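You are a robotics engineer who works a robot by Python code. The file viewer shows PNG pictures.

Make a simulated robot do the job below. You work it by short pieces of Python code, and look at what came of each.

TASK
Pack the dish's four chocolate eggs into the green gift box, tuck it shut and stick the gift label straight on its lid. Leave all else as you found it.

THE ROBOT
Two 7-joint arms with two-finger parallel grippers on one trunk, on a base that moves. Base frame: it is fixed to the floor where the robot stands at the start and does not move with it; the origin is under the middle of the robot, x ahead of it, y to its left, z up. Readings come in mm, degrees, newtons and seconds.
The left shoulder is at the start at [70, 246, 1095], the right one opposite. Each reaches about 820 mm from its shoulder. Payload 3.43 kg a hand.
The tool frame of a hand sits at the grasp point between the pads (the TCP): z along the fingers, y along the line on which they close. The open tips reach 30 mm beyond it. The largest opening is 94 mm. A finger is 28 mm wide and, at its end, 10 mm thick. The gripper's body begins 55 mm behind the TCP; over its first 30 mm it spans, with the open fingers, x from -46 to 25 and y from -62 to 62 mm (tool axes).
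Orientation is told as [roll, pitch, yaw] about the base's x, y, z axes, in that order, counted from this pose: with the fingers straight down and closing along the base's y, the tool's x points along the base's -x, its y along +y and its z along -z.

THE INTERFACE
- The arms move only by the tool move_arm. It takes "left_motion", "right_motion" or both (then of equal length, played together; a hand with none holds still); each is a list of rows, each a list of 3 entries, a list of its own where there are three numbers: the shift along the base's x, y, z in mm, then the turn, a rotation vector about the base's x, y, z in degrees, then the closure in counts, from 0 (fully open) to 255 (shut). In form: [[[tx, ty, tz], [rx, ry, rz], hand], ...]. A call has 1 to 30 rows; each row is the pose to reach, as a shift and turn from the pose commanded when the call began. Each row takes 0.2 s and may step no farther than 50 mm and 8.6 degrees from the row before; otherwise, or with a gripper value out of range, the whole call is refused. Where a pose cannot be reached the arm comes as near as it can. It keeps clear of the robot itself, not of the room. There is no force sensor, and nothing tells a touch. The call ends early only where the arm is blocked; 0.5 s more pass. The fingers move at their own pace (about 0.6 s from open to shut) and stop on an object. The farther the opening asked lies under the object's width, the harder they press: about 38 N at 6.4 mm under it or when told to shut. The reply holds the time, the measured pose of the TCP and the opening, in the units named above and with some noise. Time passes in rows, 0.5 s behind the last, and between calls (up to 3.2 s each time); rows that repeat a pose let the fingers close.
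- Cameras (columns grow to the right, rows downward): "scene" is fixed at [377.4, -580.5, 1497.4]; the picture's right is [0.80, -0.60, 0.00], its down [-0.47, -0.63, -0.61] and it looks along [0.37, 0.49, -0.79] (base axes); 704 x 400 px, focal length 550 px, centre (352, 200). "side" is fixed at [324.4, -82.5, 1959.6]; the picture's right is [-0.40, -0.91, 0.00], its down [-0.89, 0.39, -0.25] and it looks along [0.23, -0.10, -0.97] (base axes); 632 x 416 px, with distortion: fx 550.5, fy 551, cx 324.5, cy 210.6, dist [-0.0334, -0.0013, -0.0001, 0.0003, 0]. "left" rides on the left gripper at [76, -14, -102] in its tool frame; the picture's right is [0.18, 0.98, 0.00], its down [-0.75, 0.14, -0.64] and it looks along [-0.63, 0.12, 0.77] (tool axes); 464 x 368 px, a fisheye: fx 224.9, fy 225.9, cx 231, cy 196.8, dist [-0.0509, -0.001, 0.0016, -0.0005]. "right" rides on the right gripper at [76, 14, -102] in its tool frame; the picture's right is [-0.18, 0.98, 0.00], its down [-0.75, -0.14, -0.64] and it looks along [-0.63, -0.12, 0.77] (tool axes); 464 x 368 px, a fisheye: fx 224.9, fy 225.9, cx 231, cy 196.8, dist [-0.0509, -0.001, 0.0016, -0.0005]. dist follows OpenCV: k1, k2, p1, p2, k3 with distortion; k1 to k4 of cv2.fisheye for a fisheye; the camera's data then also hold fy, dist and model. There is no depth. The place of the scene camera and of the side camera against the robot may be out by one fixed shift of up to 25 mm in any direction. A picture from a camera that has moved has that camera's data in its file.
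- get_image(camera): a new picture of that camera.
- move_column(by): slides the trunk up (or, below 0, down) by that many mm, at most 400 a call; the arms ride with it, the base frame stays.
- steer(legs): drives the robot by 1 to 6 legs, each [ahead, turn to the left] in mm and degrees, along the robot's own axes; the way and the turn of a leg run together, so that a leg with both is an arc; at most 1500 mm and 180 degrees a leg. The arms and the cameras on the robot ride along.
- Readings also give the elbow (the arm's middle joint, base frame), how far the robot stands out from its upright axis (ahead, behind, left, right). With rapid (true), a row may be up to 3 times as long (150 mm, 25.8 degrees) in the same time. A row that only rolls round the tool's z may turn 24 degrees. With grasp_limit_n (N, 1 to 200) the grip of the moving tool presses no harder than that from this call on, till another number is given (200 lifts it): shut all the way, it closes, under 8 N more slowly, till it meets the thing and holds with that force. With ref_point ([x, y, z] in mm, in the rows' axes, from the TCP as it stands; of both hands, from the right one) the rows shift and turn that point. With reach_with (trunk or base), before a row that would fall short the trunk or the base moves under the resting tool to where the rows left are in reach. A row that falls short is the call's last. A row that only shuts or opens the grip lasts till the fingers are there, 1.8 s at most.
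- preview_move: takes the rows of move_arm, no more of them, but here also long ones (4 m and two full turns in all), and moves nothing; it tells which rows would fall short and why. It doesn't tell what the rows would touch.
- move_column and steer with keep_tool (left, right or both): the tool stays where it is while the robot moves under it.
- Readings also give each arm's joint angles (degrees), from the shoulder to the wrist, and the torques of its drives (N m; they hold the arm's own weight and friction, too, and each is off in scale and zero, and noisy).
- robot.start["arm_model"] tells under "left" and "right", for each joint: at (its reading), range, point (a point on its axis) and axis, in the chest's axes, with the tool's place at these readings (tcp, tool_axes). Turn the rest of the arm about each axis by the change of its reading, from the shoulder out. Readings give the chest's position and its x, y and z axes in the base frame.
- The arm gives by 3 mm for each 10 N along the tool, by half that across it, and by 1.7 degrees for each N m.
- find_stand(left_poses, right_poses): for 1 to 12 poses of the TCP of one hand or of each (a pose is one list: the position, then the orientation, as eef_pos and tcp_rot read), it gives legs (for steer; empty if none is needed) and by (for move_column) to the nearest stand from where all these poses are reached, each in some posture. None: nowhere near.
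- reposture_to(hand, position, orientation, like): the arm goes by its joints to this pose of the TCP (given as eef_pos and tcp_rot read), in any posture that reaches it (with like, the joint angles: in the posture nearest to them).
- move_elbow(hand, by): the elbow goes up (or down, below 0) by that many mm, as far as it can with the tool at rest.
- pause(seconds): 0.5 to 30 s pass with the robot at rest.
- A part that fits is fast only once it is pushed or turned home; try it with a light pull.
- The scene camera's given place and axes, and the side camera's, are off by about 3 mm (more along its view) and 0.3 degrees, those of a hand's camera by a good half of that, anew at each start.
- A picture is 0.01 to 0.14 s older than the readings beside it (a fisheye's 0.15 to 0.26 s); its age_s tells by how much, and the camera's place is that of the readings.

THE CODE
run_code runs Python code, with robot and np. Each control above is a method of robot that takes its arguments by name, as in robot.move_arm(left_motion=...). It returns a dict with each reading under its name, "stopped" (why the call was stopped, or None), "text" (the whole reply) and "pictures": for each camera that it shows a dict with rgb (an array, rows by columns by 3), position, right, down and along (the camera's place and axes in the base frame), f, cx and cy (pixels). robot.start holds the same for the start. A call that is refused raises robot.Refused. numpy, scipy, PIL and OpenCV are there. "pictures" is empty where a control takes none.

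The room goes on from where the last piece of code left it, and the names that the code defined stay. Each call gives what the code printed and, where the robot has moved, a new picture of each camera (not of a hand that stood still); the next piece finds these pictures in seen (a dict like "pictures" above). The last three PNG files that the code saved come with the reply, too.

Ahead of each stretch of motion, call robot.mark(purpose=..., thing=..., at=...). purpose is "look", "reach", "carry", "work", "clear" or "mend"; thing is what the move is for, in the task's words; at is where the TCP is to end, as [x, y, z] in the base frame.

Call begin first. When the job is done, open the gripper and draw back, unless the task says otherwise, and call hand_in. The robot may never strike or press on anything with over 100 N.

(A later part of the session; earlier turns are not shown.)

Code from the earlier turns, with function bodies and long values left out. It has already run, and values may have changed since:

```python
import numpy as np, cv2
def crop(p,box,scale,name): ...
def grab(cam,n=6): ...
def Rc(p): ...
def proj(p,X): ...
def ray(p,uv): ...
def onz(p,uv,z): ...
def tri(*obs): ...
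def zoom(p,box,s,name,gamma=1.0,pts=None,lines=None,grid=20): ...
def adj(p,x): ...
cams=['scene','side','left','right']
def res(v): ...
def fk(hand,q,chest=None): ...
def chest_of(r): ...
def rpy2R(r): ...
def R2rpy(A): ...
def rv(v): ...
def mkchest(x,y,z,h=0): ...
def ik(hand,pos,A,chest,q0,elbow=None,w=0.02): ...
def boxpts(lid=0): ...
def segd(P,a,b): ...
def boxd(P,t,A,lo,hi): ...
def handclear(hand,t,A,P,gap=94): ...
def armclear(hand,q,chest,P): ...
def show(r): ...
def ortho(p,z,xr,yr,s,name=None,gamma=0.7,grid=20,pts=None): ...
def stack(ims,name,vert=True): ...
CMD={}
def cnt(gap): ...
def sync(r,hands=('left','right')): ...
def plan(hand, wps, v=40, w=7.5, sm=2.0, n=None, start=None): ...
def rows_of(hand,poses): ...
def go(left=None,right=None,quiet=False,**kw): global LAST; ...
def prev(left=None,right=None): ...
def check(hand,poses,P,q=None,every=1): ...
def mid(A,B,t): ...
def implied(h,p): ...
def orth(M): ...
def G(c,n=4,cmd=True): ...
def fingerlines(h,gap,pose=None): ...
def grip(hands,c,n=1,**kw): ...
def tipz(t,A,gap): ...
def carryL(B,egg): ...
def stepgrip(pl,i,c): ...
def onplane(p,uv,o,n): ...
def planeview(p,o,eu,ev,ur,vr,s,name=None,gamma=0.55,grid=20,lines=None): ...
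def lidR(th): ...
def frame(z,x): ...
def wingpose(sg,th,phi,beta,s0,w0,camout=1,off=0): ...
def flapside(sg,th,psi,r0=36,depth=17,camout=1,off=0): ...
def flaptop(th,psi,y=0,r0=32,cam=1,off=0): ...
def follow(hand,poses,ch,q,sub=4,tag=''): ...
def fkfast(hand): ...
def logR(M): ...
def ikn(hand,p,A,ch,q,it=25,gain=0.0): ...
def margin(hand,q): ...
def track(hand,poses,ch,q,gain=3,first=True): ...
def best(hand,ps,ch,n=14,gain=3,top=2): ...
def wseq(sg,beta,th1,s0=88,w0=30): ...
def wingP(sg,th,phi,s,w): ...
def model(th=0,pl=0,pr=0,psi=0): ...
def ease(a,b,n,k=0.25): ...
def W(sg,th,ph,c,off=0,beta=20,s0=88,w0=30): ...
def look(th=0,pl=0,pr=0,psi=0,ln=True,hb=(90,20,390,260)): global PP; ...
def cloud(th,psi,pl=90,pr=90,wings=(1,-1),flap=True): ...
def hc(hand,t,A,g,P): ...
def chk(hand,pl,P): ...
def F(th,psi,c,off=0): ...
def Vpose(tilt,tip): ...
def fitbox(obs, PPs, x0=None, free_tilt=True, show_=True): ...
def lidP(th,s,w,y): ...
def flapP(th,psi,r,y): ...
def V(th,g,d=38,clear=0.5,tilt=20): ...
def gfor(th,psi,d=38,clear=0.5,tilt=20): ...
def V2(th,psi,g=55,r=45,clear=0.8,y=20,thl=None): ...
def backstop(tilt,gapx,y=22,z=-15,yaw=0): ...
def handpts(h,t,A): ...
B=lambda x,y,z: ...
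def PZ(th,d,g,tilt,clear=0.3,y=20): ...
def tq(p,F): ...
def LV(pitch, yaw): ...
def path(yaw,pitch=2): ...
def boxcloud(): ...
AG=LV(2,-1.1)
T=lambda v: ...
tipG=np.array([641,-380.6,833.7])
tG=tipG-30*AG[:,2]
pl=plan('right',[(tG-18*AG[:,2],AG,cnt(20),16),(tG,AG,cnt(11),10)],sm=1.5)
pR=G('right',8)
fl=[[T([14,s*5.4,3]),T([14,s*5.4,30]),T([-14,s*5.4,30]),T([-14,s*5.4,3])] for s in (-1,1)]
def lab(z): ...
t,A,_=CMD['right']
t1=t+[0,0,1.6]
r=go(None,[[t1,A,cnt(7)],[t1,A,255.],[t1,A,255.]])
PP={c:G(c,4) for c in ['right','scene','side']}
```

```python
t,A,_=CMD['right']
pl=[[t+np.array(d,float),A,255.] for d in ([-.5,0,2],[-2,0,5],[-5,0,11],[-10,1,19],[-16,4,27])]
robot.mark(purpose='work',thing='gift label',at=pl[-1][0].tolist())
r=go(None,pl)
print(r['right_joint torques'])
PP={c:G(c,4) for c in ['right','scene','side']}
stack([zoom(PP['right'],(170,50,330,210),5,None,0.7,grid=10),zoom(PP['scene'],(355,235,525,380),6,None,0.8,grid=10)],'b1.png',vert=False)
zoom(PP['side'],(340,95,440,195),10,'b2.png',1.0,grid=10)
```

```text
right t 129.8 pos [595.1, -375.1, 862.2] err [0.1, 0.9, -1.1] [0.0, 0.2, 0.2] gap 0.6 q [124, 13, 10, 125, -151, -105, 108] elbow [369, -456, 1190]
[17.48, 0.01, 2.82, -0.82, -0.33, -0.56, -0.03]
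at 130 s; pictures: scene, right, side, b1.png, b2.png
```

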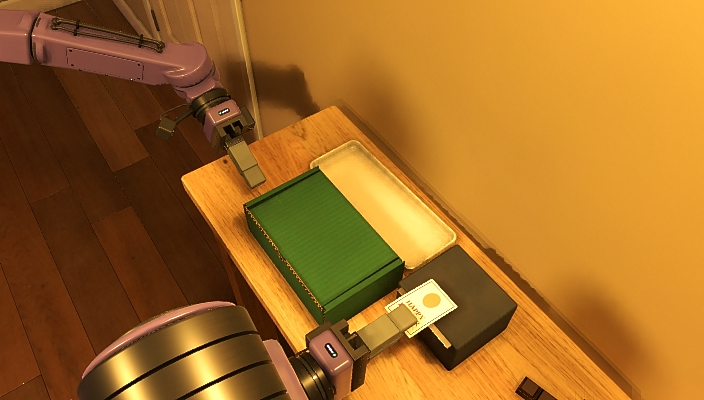

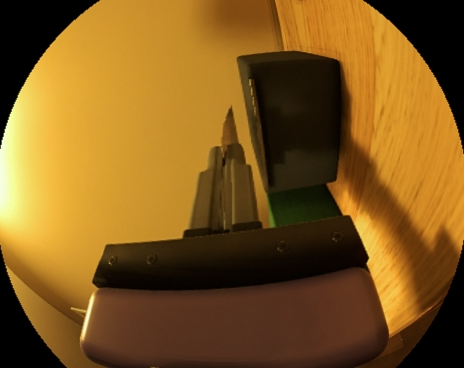

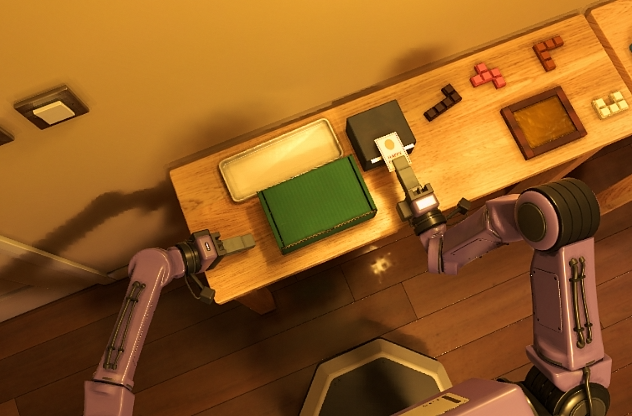

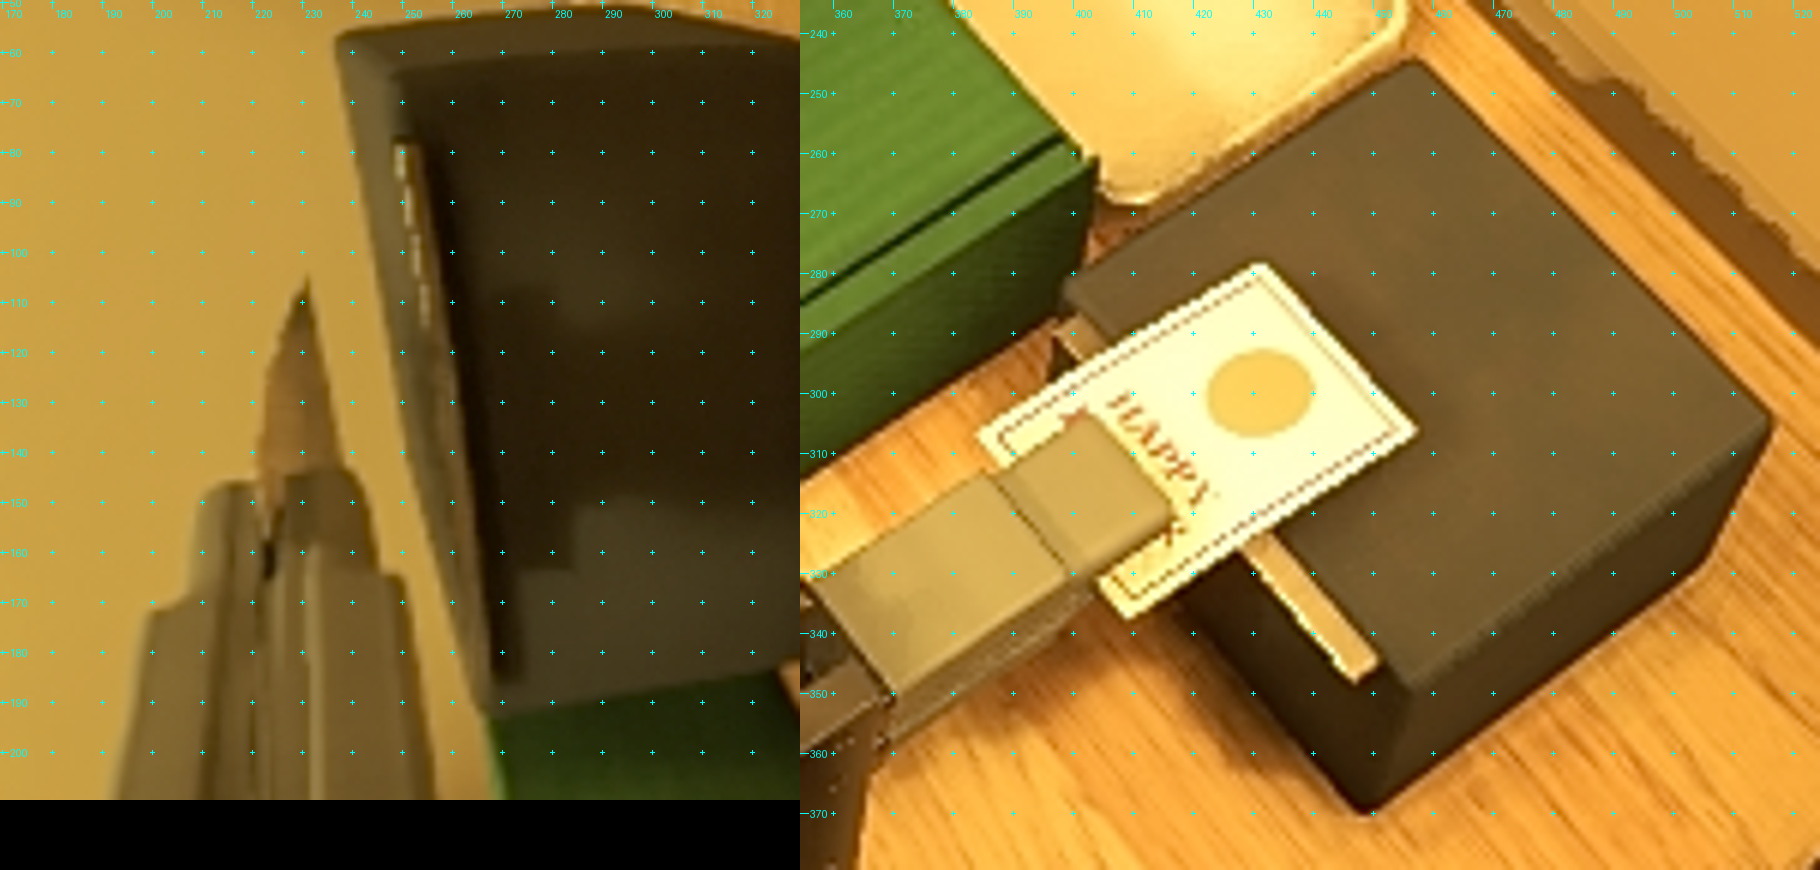

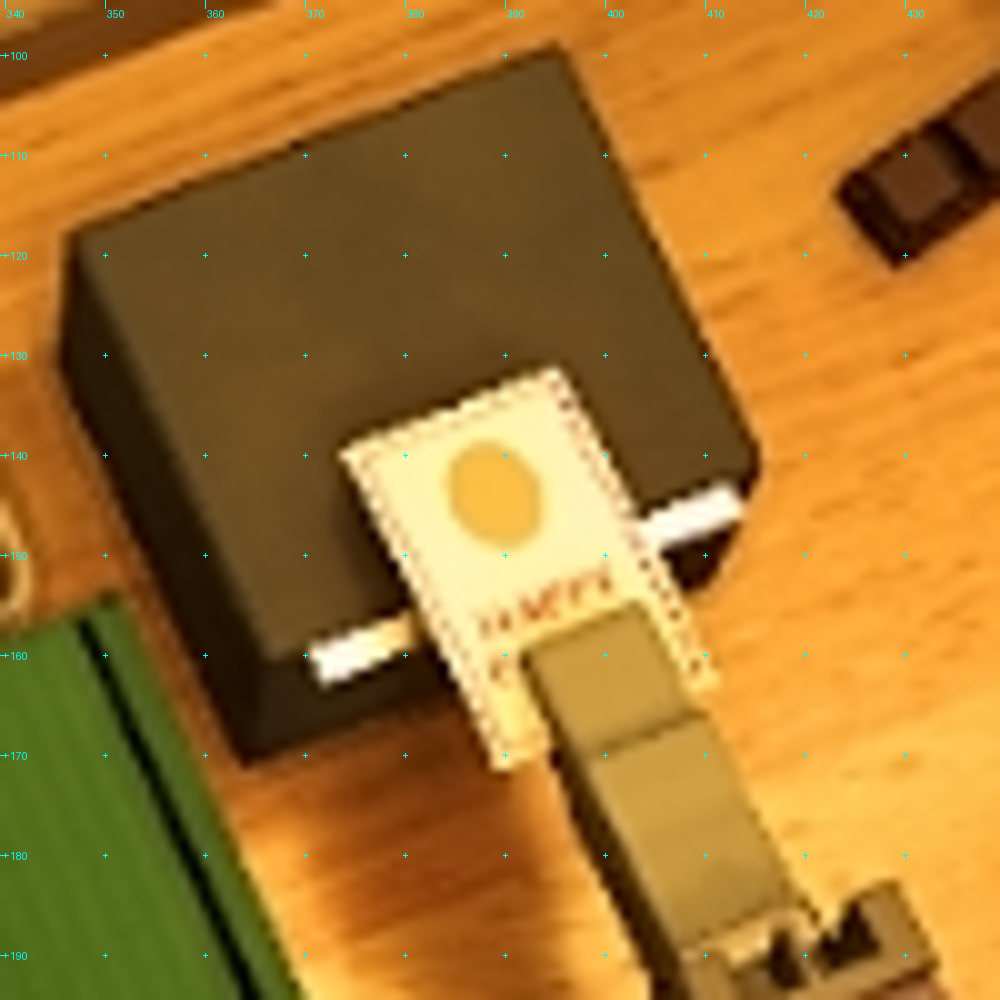

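```python
sc,sd=PP['scene'],PP['side']
LO={'nL':((383.3,306.8),(389.3,172.0)),'nR':((409.2,337.8),(411.5,163.0)),'fL':((431.2,277.6),(373.3,139.6)),'fR':((457.7,306),(395.2,130.8))}
LH={}; t,A,_=CMD['right']
for k,(a,b) in LO.items():
    X,e=tri((sc,np.array(a)),(sd,np.array(b))); LH[k]=X; print(k,X,e,'tool',(A.T@(X-t)).round(1))
for a,b in (('nL','fL'),('nR','fR'),('nL','nR'),('fL','fR')):
    d=LH[b]-LH[a]; print(a,b,np.linalg.norm(d).round(1),np.degrees(np.arctan2(d[1],d[0])).round(1),d[2].round(1))
for nm,uv in (('fR',(231.3,104.5)),('nR',(221.5,142))):
    d=ray(PP['right'],np.array(uv)); c=PP['right']['position']; s=(LH[nm][0]-c[0])/d[0]; X=c+s*d; print(nm,'hand cam',X.round(1),(A.T@(X-t)).round(1))
sc=G('scene',8); sd=G('side',8)
stack([ortho(sc,826,(530,710),(-320,-65),4,None,0.55),ortho(sd,826,(530,710),(-320,-65),4,None,0.55)],'b1.png',vert=True)
```

```text
nL [ 607.  -352.3  857.9] [array([-0.4,  0.2]), array([-0.1, -0.3])] tool [-23.9   5.   11.7]
nR [ 606.2 -403.1  858.2] [array([-0.4,  0.2]), array([-0.1, -0.3])] tool [26.9  4.7 11.9]
fL [ 687.5 -354.   849.8] [array([ 0.1, -0. ]), array([0., 0.])] tool [-23.8  10.3  92.5]
fR [ 686.7 -405.2  850.6] [array([ 0.1, -0. ]), array([0., 0.])] tool [27.4  9.5 92.6]
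nL fL 80.9 -1.2 -8.1
nR fR 80.9 -1.5 -7.6
nL nR 50.8 -90.9 0.3
fL fR 51.2 -90.9 0.8
fR hand cam [ 686.7 -399.4  854.8] [21.6  5.3 92.4]
nR hand cam [ 606.2 -400.6  862.7] [24.4  0.2 11.7]
at 130 s; pictures: b1.png
```

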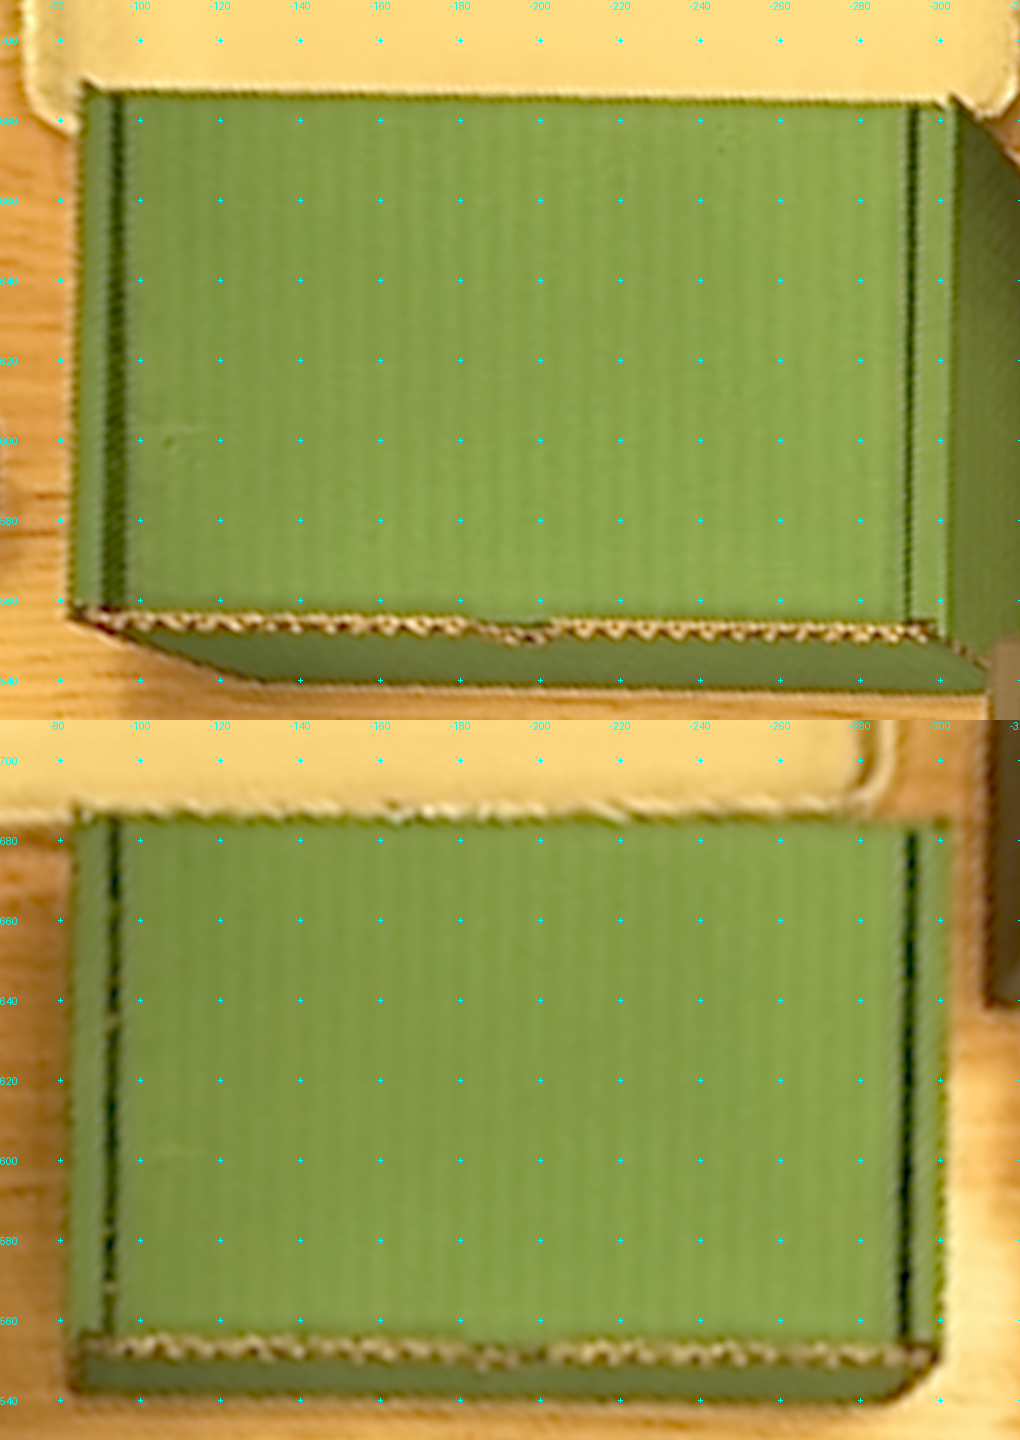

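```python
BO=np.array([684.8,-193.5,825.7]); BYAW=-0.8; RB=rv([0,0,BYAW])
MID=np.array([620.3,-192.7,826.5])
AP=LV(13,BYAW)
tipP=MID+RB@np.array([40-60.8,1.65,11.5]); tP=tipP-30*AP[:,2]
AV=RB@rpy2R([0,0,0])
def dab(x,h,y=0): return MID+RB@np.array([x,y,30+h])
pr=plan('right',[(np.array([578,-300,878.]),mid(CMD['right'][1],AP,.5),255.,36),(tP+[0,-12,22],AP,255.,36),(tP+[0,0,15],AP,255.,12)])
l0,AL0,_=CMD['left']
pl=plan('left',[(l0+[5,-5,55],mid(AL0,AV,.25),255.,32),(dab(27,62,50),mid(AL0,AV,.85),cnt(12),36),(dab(27,48),AV,cnt(18),30)])
N=max(len(pl),len(pr)); print(len(pl),len(pr))
chk('right',pr,boxcloud()); chk('left',pl,boxcloud()); prev(pl,pr)
# the later poses as well
pr2=pr+[[tP,AP,255.]]*3+[[tP-35*AP[:,2]+[0,0,3],AP,cnt(8)],[tP-70*AP[:,2]+[0,0,3],AP,cnt(8)]]
pl2=pl+[pl[-1]]*(len(pr)-len(pl)+1)+[[dab(27,20),AV,cnt(18)],[dab(27,0),AV,cnt(18)],[dab(27,0),AV,cnt(18)],[dab(27,0),AV,cnt(18)],[dab(0,0),AV,cnt(18)],[dab(-27,0),AV,cnt(18)]]
prev(pl2,pr2)
chk('right',pr2[-4:],boxcloud())
```

```text
11 9
   fing [20, 24, 31, 32, 30, 26, 21, 18, 16]
   body [30, 27, 28, 35, 39, 43, 44, 44, 44]
   cam [79, 87, 97, 95, 86, 82, 82, 81, 81]
   wr [67, 63, 66, 72, 75, 77, 76, 75, 74]
   fing [36, 43, 42, 38, 32, 37, 47, 54, 53, 49, 48]
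   body [36, 62, 95, 121, 117, 117, 122, 130, 134, 133, 133]
   cam [109, 136, 161, 157, 153, 157, 168, 176, 175, 169, 167]
   wr [80, 107, 142, 148, 142, 144, 154, 164, 164, 160, 158]
preview: every row is in reach
preview: every row is in reach
   fing [1, 1, 8, 28]
   body [37, 37, 56, 84]
   cam [75, 75, 110, 137]
   wr [68, 68, 103, 131]
at 130 s; pictures: scene, side
```

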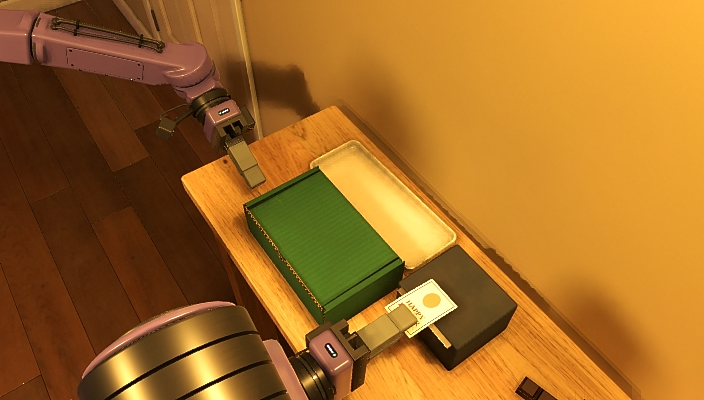

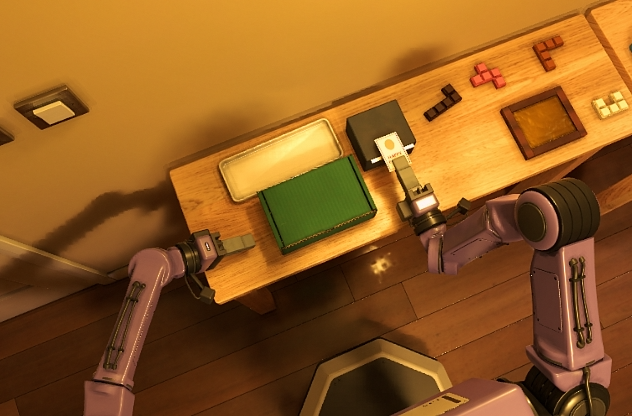

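```python
pr=plan('right',[(np.array([578,-300,882.]),mid(CMD['right'][1],AP,.5),255.,36),(tP+[0,-12,28],AP,255.,36),(tP+[0,0,19],AP,255.,12)],n=11)
pl=plan('left',[(l0+[5,-5,55],mid(AL0,AV,.25),255.,32),(dab(27,66,50),mid(AL0,AV,.85),cnt(12),36),(dab(27,52),AV,cnt(18),30)],n=11)
# open the left fingers in clear steps on the way
for i,x in enumerate(pl): x[2]=255. if i<4 else (cnt(9) if i==4 else cnt(18))
robot.mark(purpose='carry',thing='gift label',at=tP.tolist())
r=go(pl,pr)
print(r['left_joint torques'],r['right_joint torques'])
PP={c:G(c,4) for c in cams}
zoom(PP['left'],(60,40,400,260),4.5,'b1.png',0.6,grid=20)
stack([zoom(PP['scene'],(230,140,420,345),4.5,None,0.7,grid=10),zoom(PP['side'],(245,140,390,270),6,None,0.7,grid=10)],'b2.png',vert=False)
zoom(PP['right'],(150,0,340,240),4,'b3.png',0.6,grid=10)
```

```text
left t 132.5 pos [647.5, -192.9, 908.5] err [0.2, 0.2, 0.0] [-0.2, 0.1, 0.0] gap 17.8 q [108, -8, 60, 45, -24, -98, 74] elbow [396, 29, 1134]
right t 132.5 pos [570.2, -191.0, 863.7] err [-0.1, -0.6, -0.0] [0.2, 0.2, -0.2] gap 0.6 q [123, -4, 36, 119, -122, -98, 91] elbow [374, -361, 1191]
[23.66, 2.65, 2.42, -5.89, -0.01, 0.07, -0.16] [16.65, 2.16, 4.09, -1.65, -0.67, -0.45, -0.02]
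at 132 s; pictures: scene, right, left, side, b1.png, b2.png, b3.png
```

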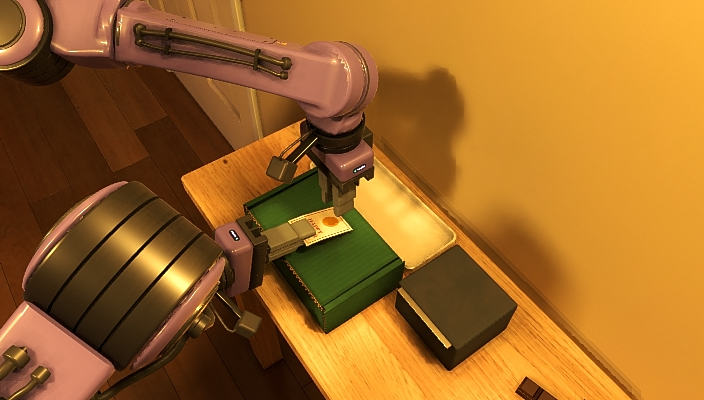

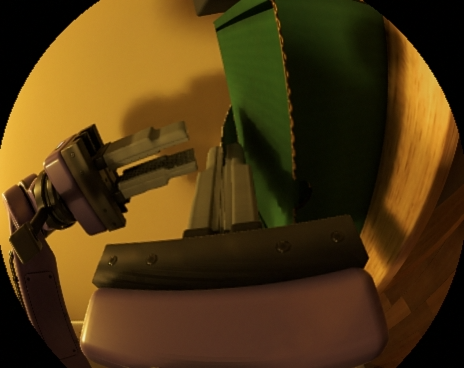

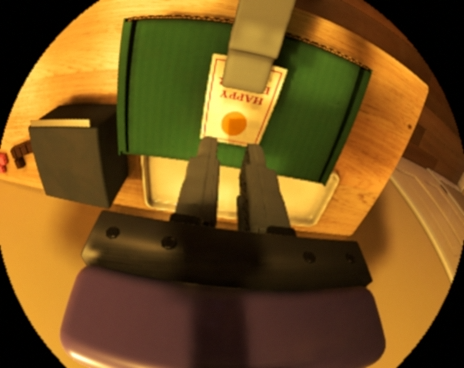

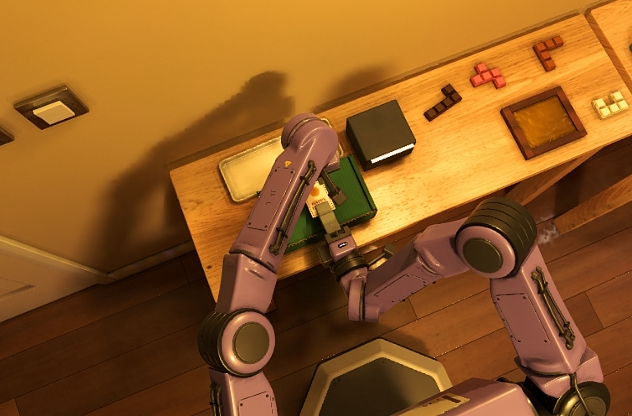

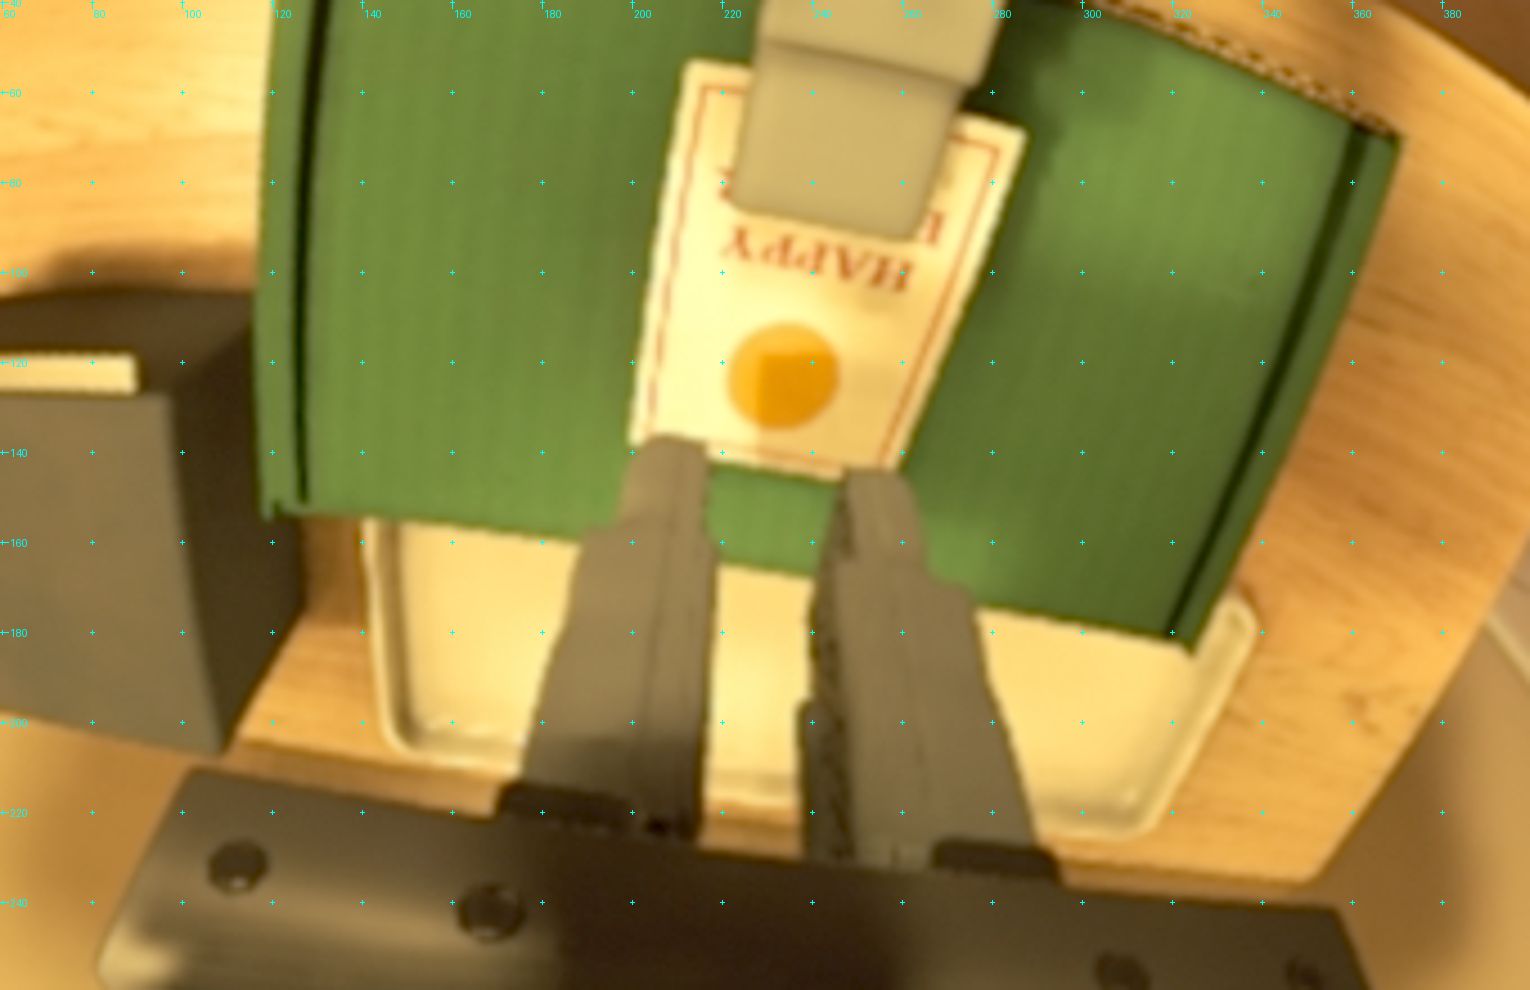

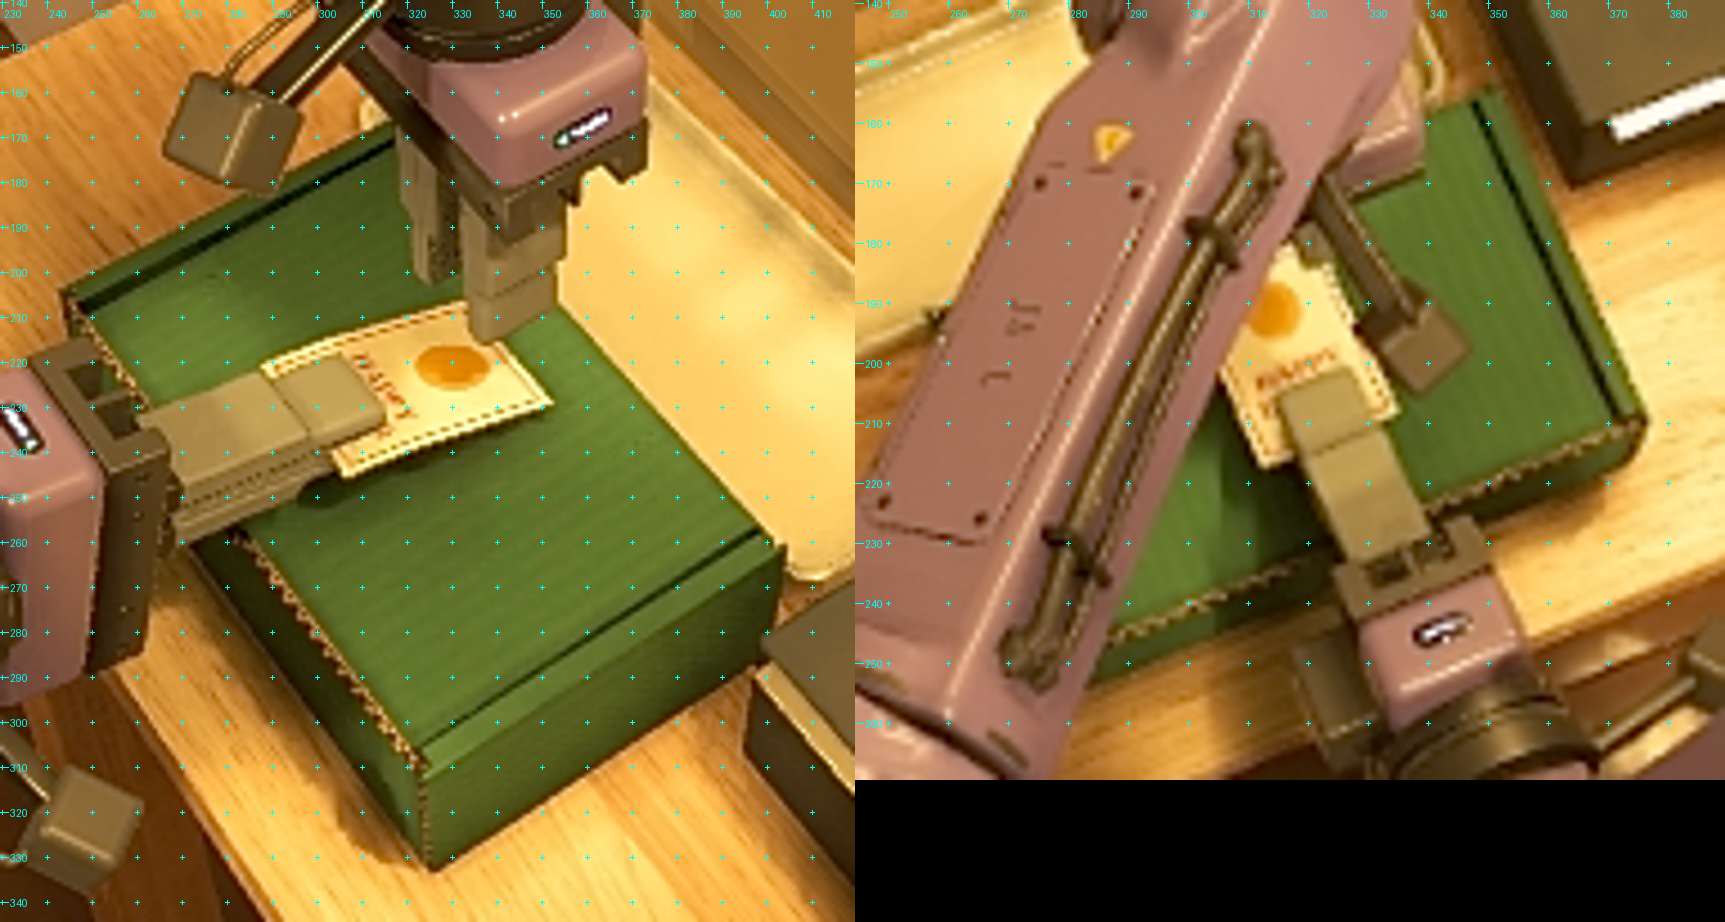

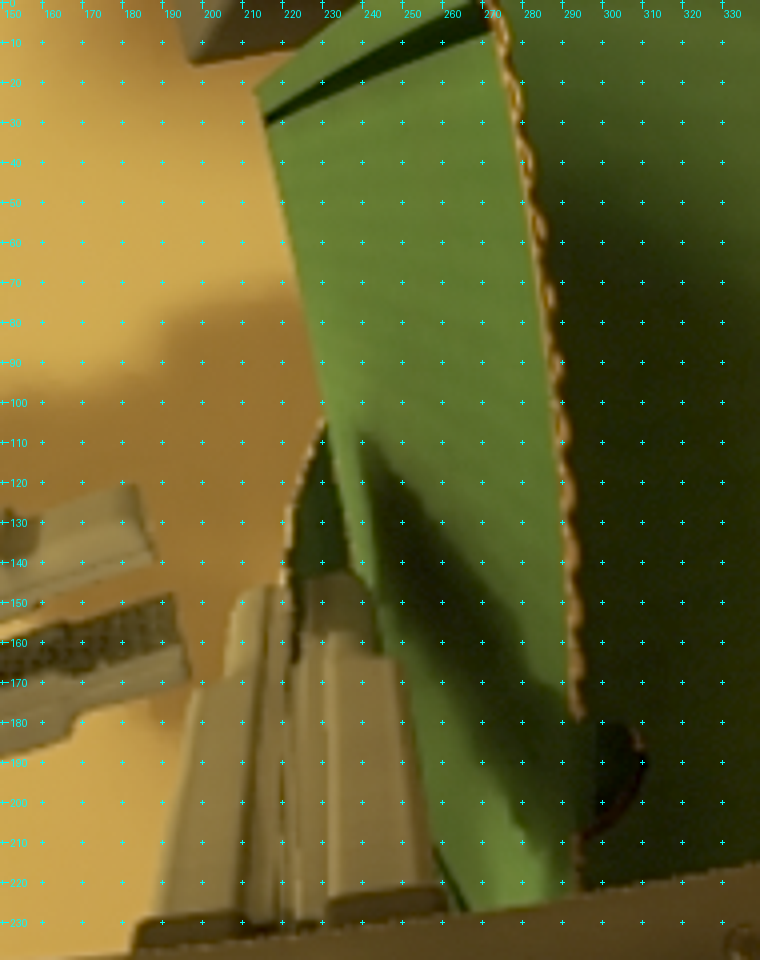

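```python
pL=G('left',8)
stack([ortho(pL,826,(535,705),(-320,-65),4,None,0.6,grid=10)],'b1.png')
zoom(pL,(185,40,300,160),9,'b2.png',0.9,grid=10)
t,A,_=CMD['right']
for nm,uv,v in (('nR',(211.6,52.3),(25,0,12)),('nL',(287.6,68.6),(-25,0,12)),('fR',(199.3,138.0),(25,5.3,92))):
    X=t+A@np.array(v); print(nm,X.round(1),onz(pL,np.array(uv),X[2]).round(1))
```

```text
nR [ 581.6 -215.5  861. ] [ 579.9 -216.1  861. ]
nL [ 582.3 -165.5  861. ] [ 581.  -165.6  861. ]
fR [ 658.4 -216.6  837.9] [ 655.3 -217.9  837.9]
at 132 s; pictures: b1.png, b2.png
```

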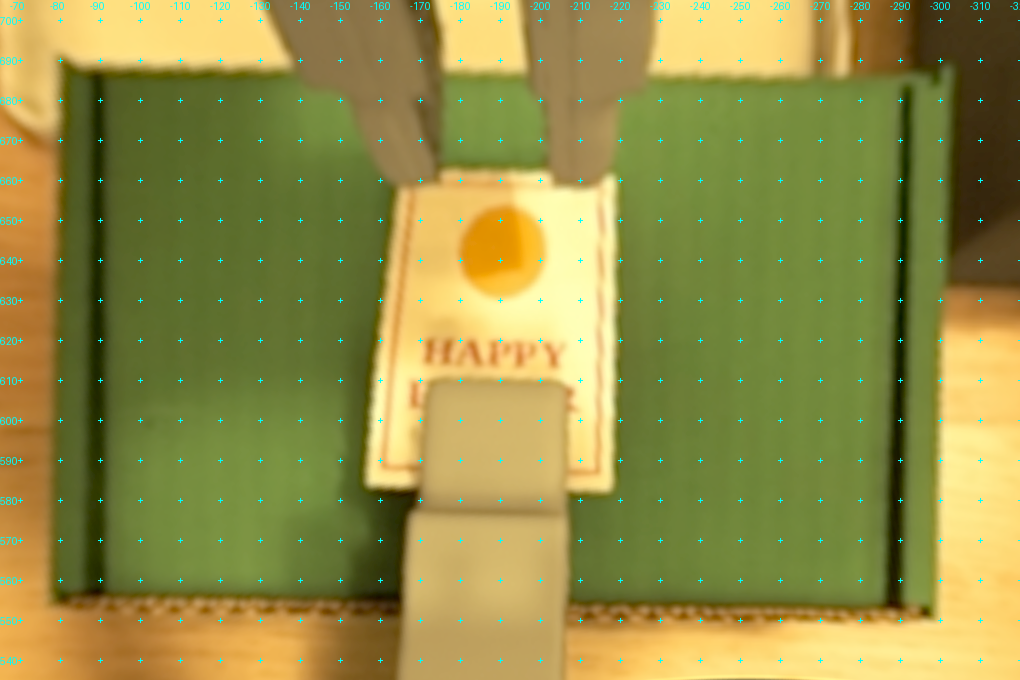

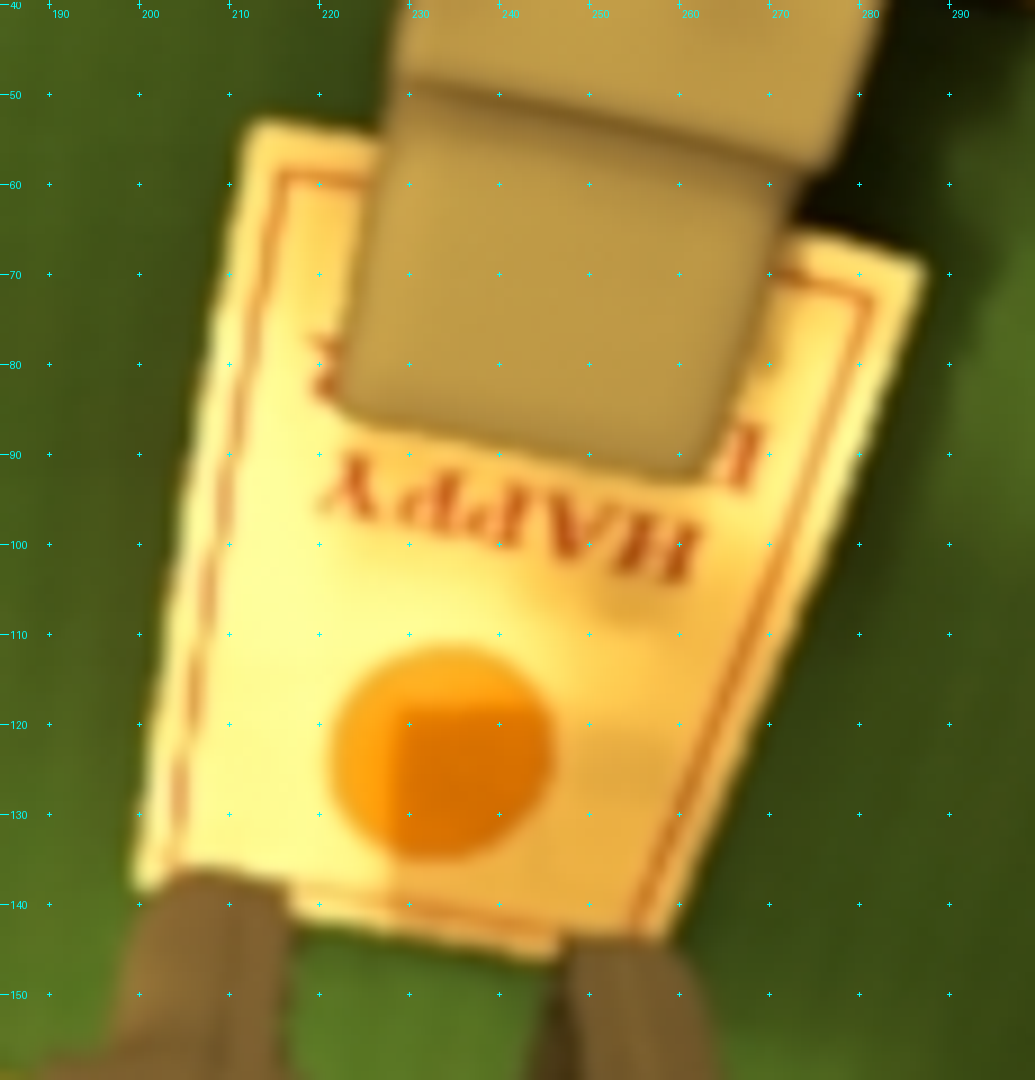

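```python
AP=LV(13,BYAW+0.4); tipP=tipP+[1.5,1.7,0]; tP=tipP-30*AP[:,2]
MID=np.array([620.0,-189.8,826.5])
hs_r=[15,9.5,4.5,1.2,0,0,0,0]
pr=[[tP+[0,0,h],AP,255.] for h in hs_r]
pr[0][0]=pr[0][0]-[.5,.6,0]
hs_l=[45,34,22,12,6,2.5,0.5,-0.3]
pl=[[dab(26,h),AV,cnt(18)] for h in hs_l]
robot.mark(purpose='carry',thing='gift label',at=tP.tolist())
r=go(pl,pr)
print(r['left_joint torques'],r['right_joint torques'])
PP={c:G(c,4) for c in cams}
stack([ortho(PP['left'],826,(535,705),(-320,-65),4,None,0.6,grid=10)],'b1.png')
stack([zoom(PP['scene'],(260,170,380,290),7,None,0.7,grid=10),zoom(PP['right'],(170,70,290,190),7,None,0.5,grid=10)],'b2.png',vert=False)
```

```text
left t 134.4 pos [646.5, -191.0, 860.7] err [0.5, -0.8, 4.5] [-0.3, -0.5, -0.0] gap 17.8 q [104, -7, 58, 48, -29, -91, 73] elbow [401, 35, 1108]
right t 134.4 pos [572.1, -190.2, 844.6] err [0.3, -1.3, -0.1] [0.0, 0.1, -0.1] gap 0.6 q [120, -5, 35, 117, -123, -99, 92] elbow [380, -356, 1176]
[16.06, 1.19, 0.92, -3.53, 0.05, 0.25, -0.03] [14.93, 1.69, 4.06, -0.28, -0.46, -0.11, -0.02]
at 134 s; pictures: scene, right, left, side, b1.png, b2.png
```

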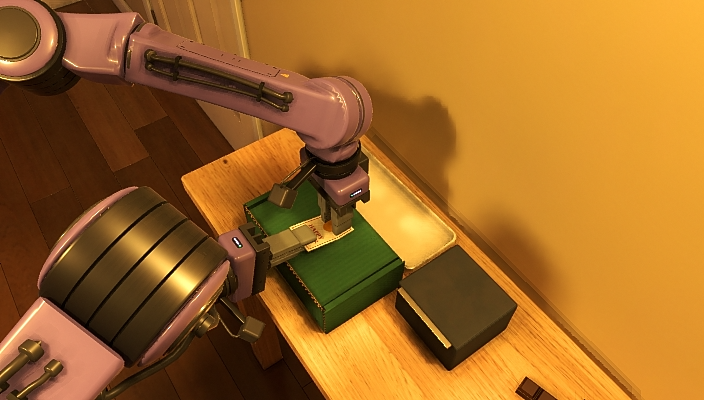

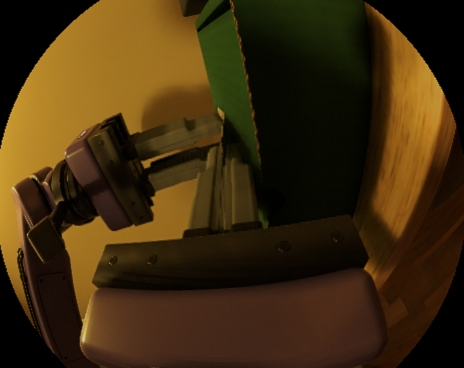

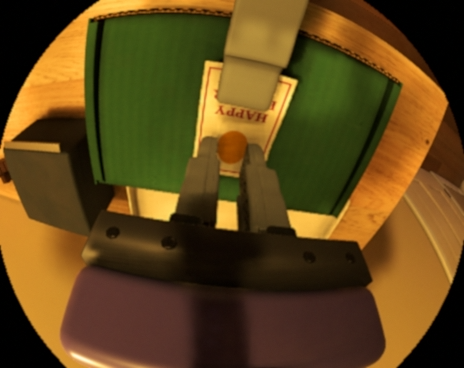

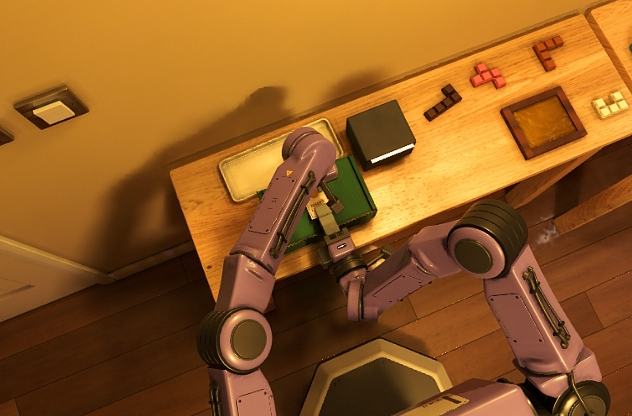

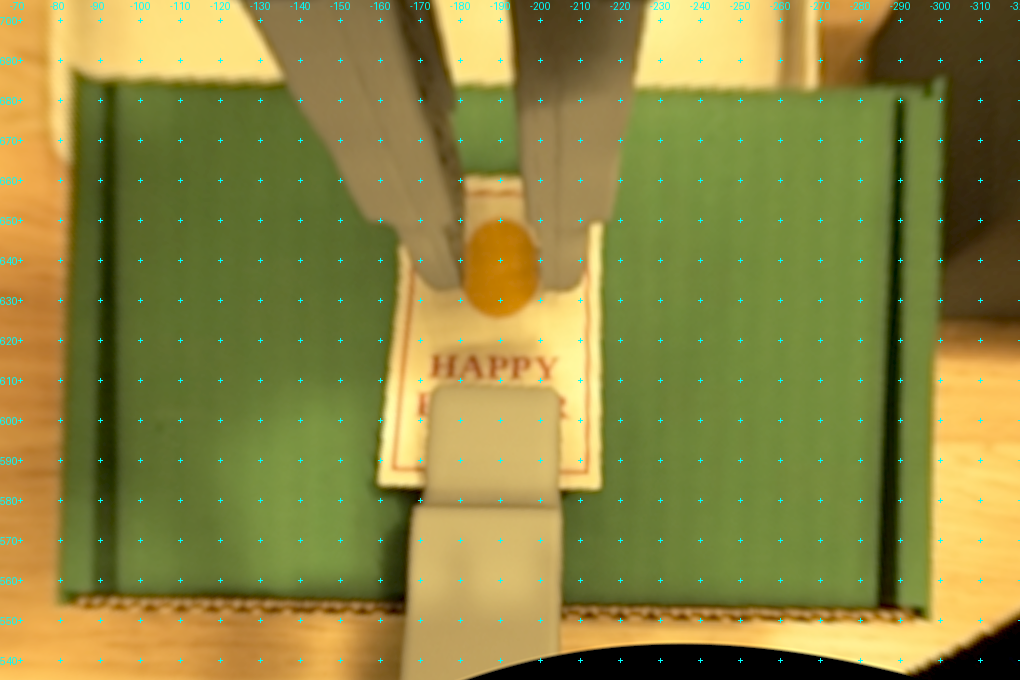

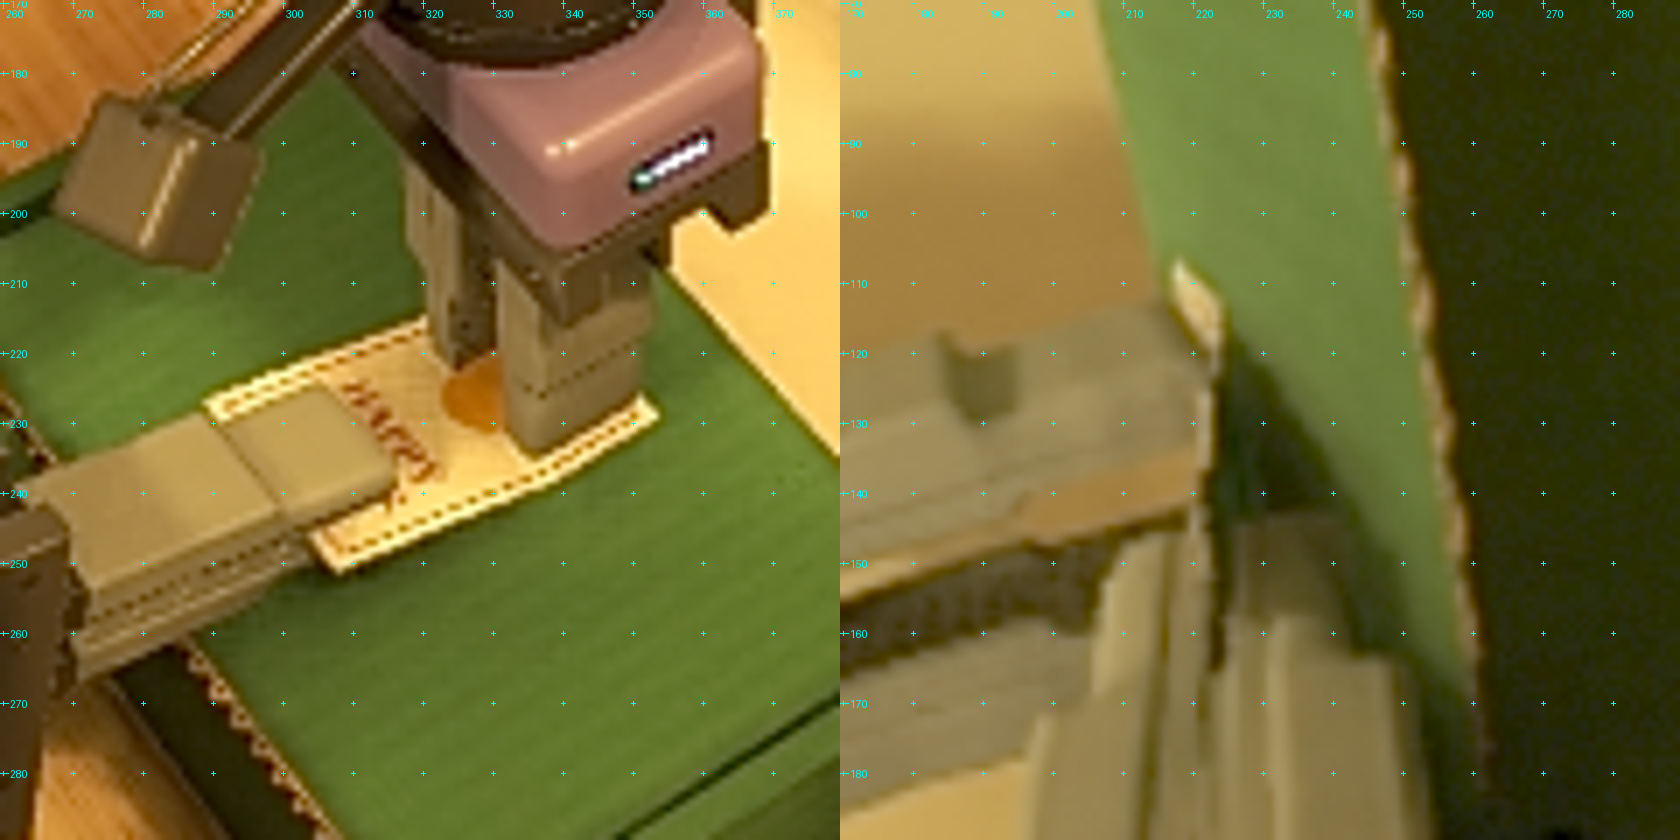

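```python
t,A,_=CMD['right']; up=-A[:,1]; bk=-A[:,2]
pr=[[t+2.5*up,A,255.],[t+4.5*up,A,cnt(8)],[t+4.5*up+3*bk,A,cnt(8)],[t+4*up+12*bk,A,cnt(8)],[t+3*up+27*bk,A,cnt(8)],[t+3*up+48*bk,A,cnt(8)]]
AE=LV(40,-1)
pr+=plan('right',[(t+3*up+72*bk+[0,-12,4],LV(20,-1),cnt(45),28),(np.array([485,-290,905.]),AE,0.,40)],sm=1.0,start=pr[-1])
chk('right',pr,boxcloud()); prev(None,pr)
print([np.round(p).astype(int).tolist() for p,_,_ in pr],[round(94*(1-g/255)) for _,_,g in pr])
```

```text
fing [4, 2, 2, 4, 6, 11, 15, 35, 50, 67, 76]
   body [39, 39, 42, 44, 50, 64, 79, 106, 129, 148, 155]
   cam [73, 74, 77, 85, 100, 118, 132, 155, 170, 189, 201]
   wr [67, 67, 70, 79, 93, 112, 126, 146, 160, 174, 181]
preview: right hand would fall short: row 11 (row 11: joint 4 at its end (1 is at the shoulder); short by 17.0 mm and 3.0 degrees; the last pose is in reach with the trunk moved by 50.0 mm; with reach_with the robot looks for a place from which the rows are in reach)
[[572, -189, 847], [573, -189, 849], [570, -189, 850], [561, -189, 851], [546, -189, 854], [526, -189, 858], [515, -194, 863], [500, -213, 873], [494, -244, 886], [488, -275, 899], [485, -290, 905]] [0, 8, 8, 8, 8, 8, 25, 52, 69, 86, 94]
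at 134 s; pictures: scene, side
```

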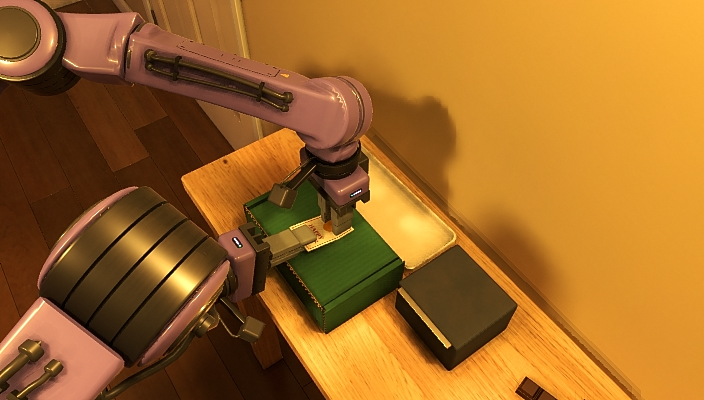

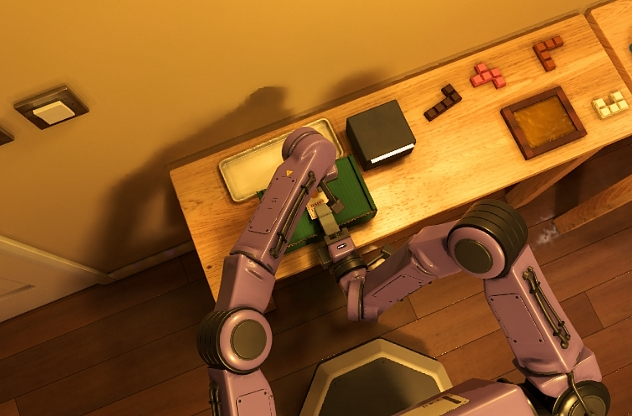

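```python
pr=pr[:6]
pr+=plan('right',[(np.array([478,-189,856.]),LV(13,-1),0.,24)],sm=1.0,start=pr[-1])
chk('right',pr,boxcloud())
txt=robot.preview_move(right_motion=rows_of('right',pr))['text']; print(txt)
if 'every row' in txt:
    robot.mark(purpose='clear',thing='gift label',at=pr[-1][0].tolist())
    r=go(None,pr)
    print(r['left_joint torques'],r['left_eef_pos'])
    PP={c:G(c,4) for c in cams}
    stack([ortho(PP['left'],824,(535,705),(-320,-65),4,None,0.6,grid=10)],'b1.png')
    stack([zoom(PP['scene'],(260,170,380,290),7,None,0.7,grid=10),zoom(PP['right'],(170,50,290,170),7,None,0.5,grid=10)],'b2.png',vert=False)
```

```text
fing [4, 2, 2, 4, 6, 11, 14, 40, 34]
   body [39, 39, 42, 44, 50, 64, 72, 90, 99]
   cam [73, 74, 77, 85, 100, 118, 125, 141, 149]
   wr [67, 67, 70, 79, 93, 112, 119, 135, 143]
every row is in reach
right t 136.9 pos [476.1, -189.4, 855.9] err [-1.9, -0.4, -0.1] [-0.1, 0.1, 0.1] gap 93.3 q [121, -8, 42, 131, -106, -120, 107] elbow [375, -338, 1186]
[16.19, 2.05, 0.61, -4.74, -0.48, 0.02, -0.12] [644.1, -190.5, 860.6]
at 137 s; pictures: scene, right, side, b1.png, b2.png
```

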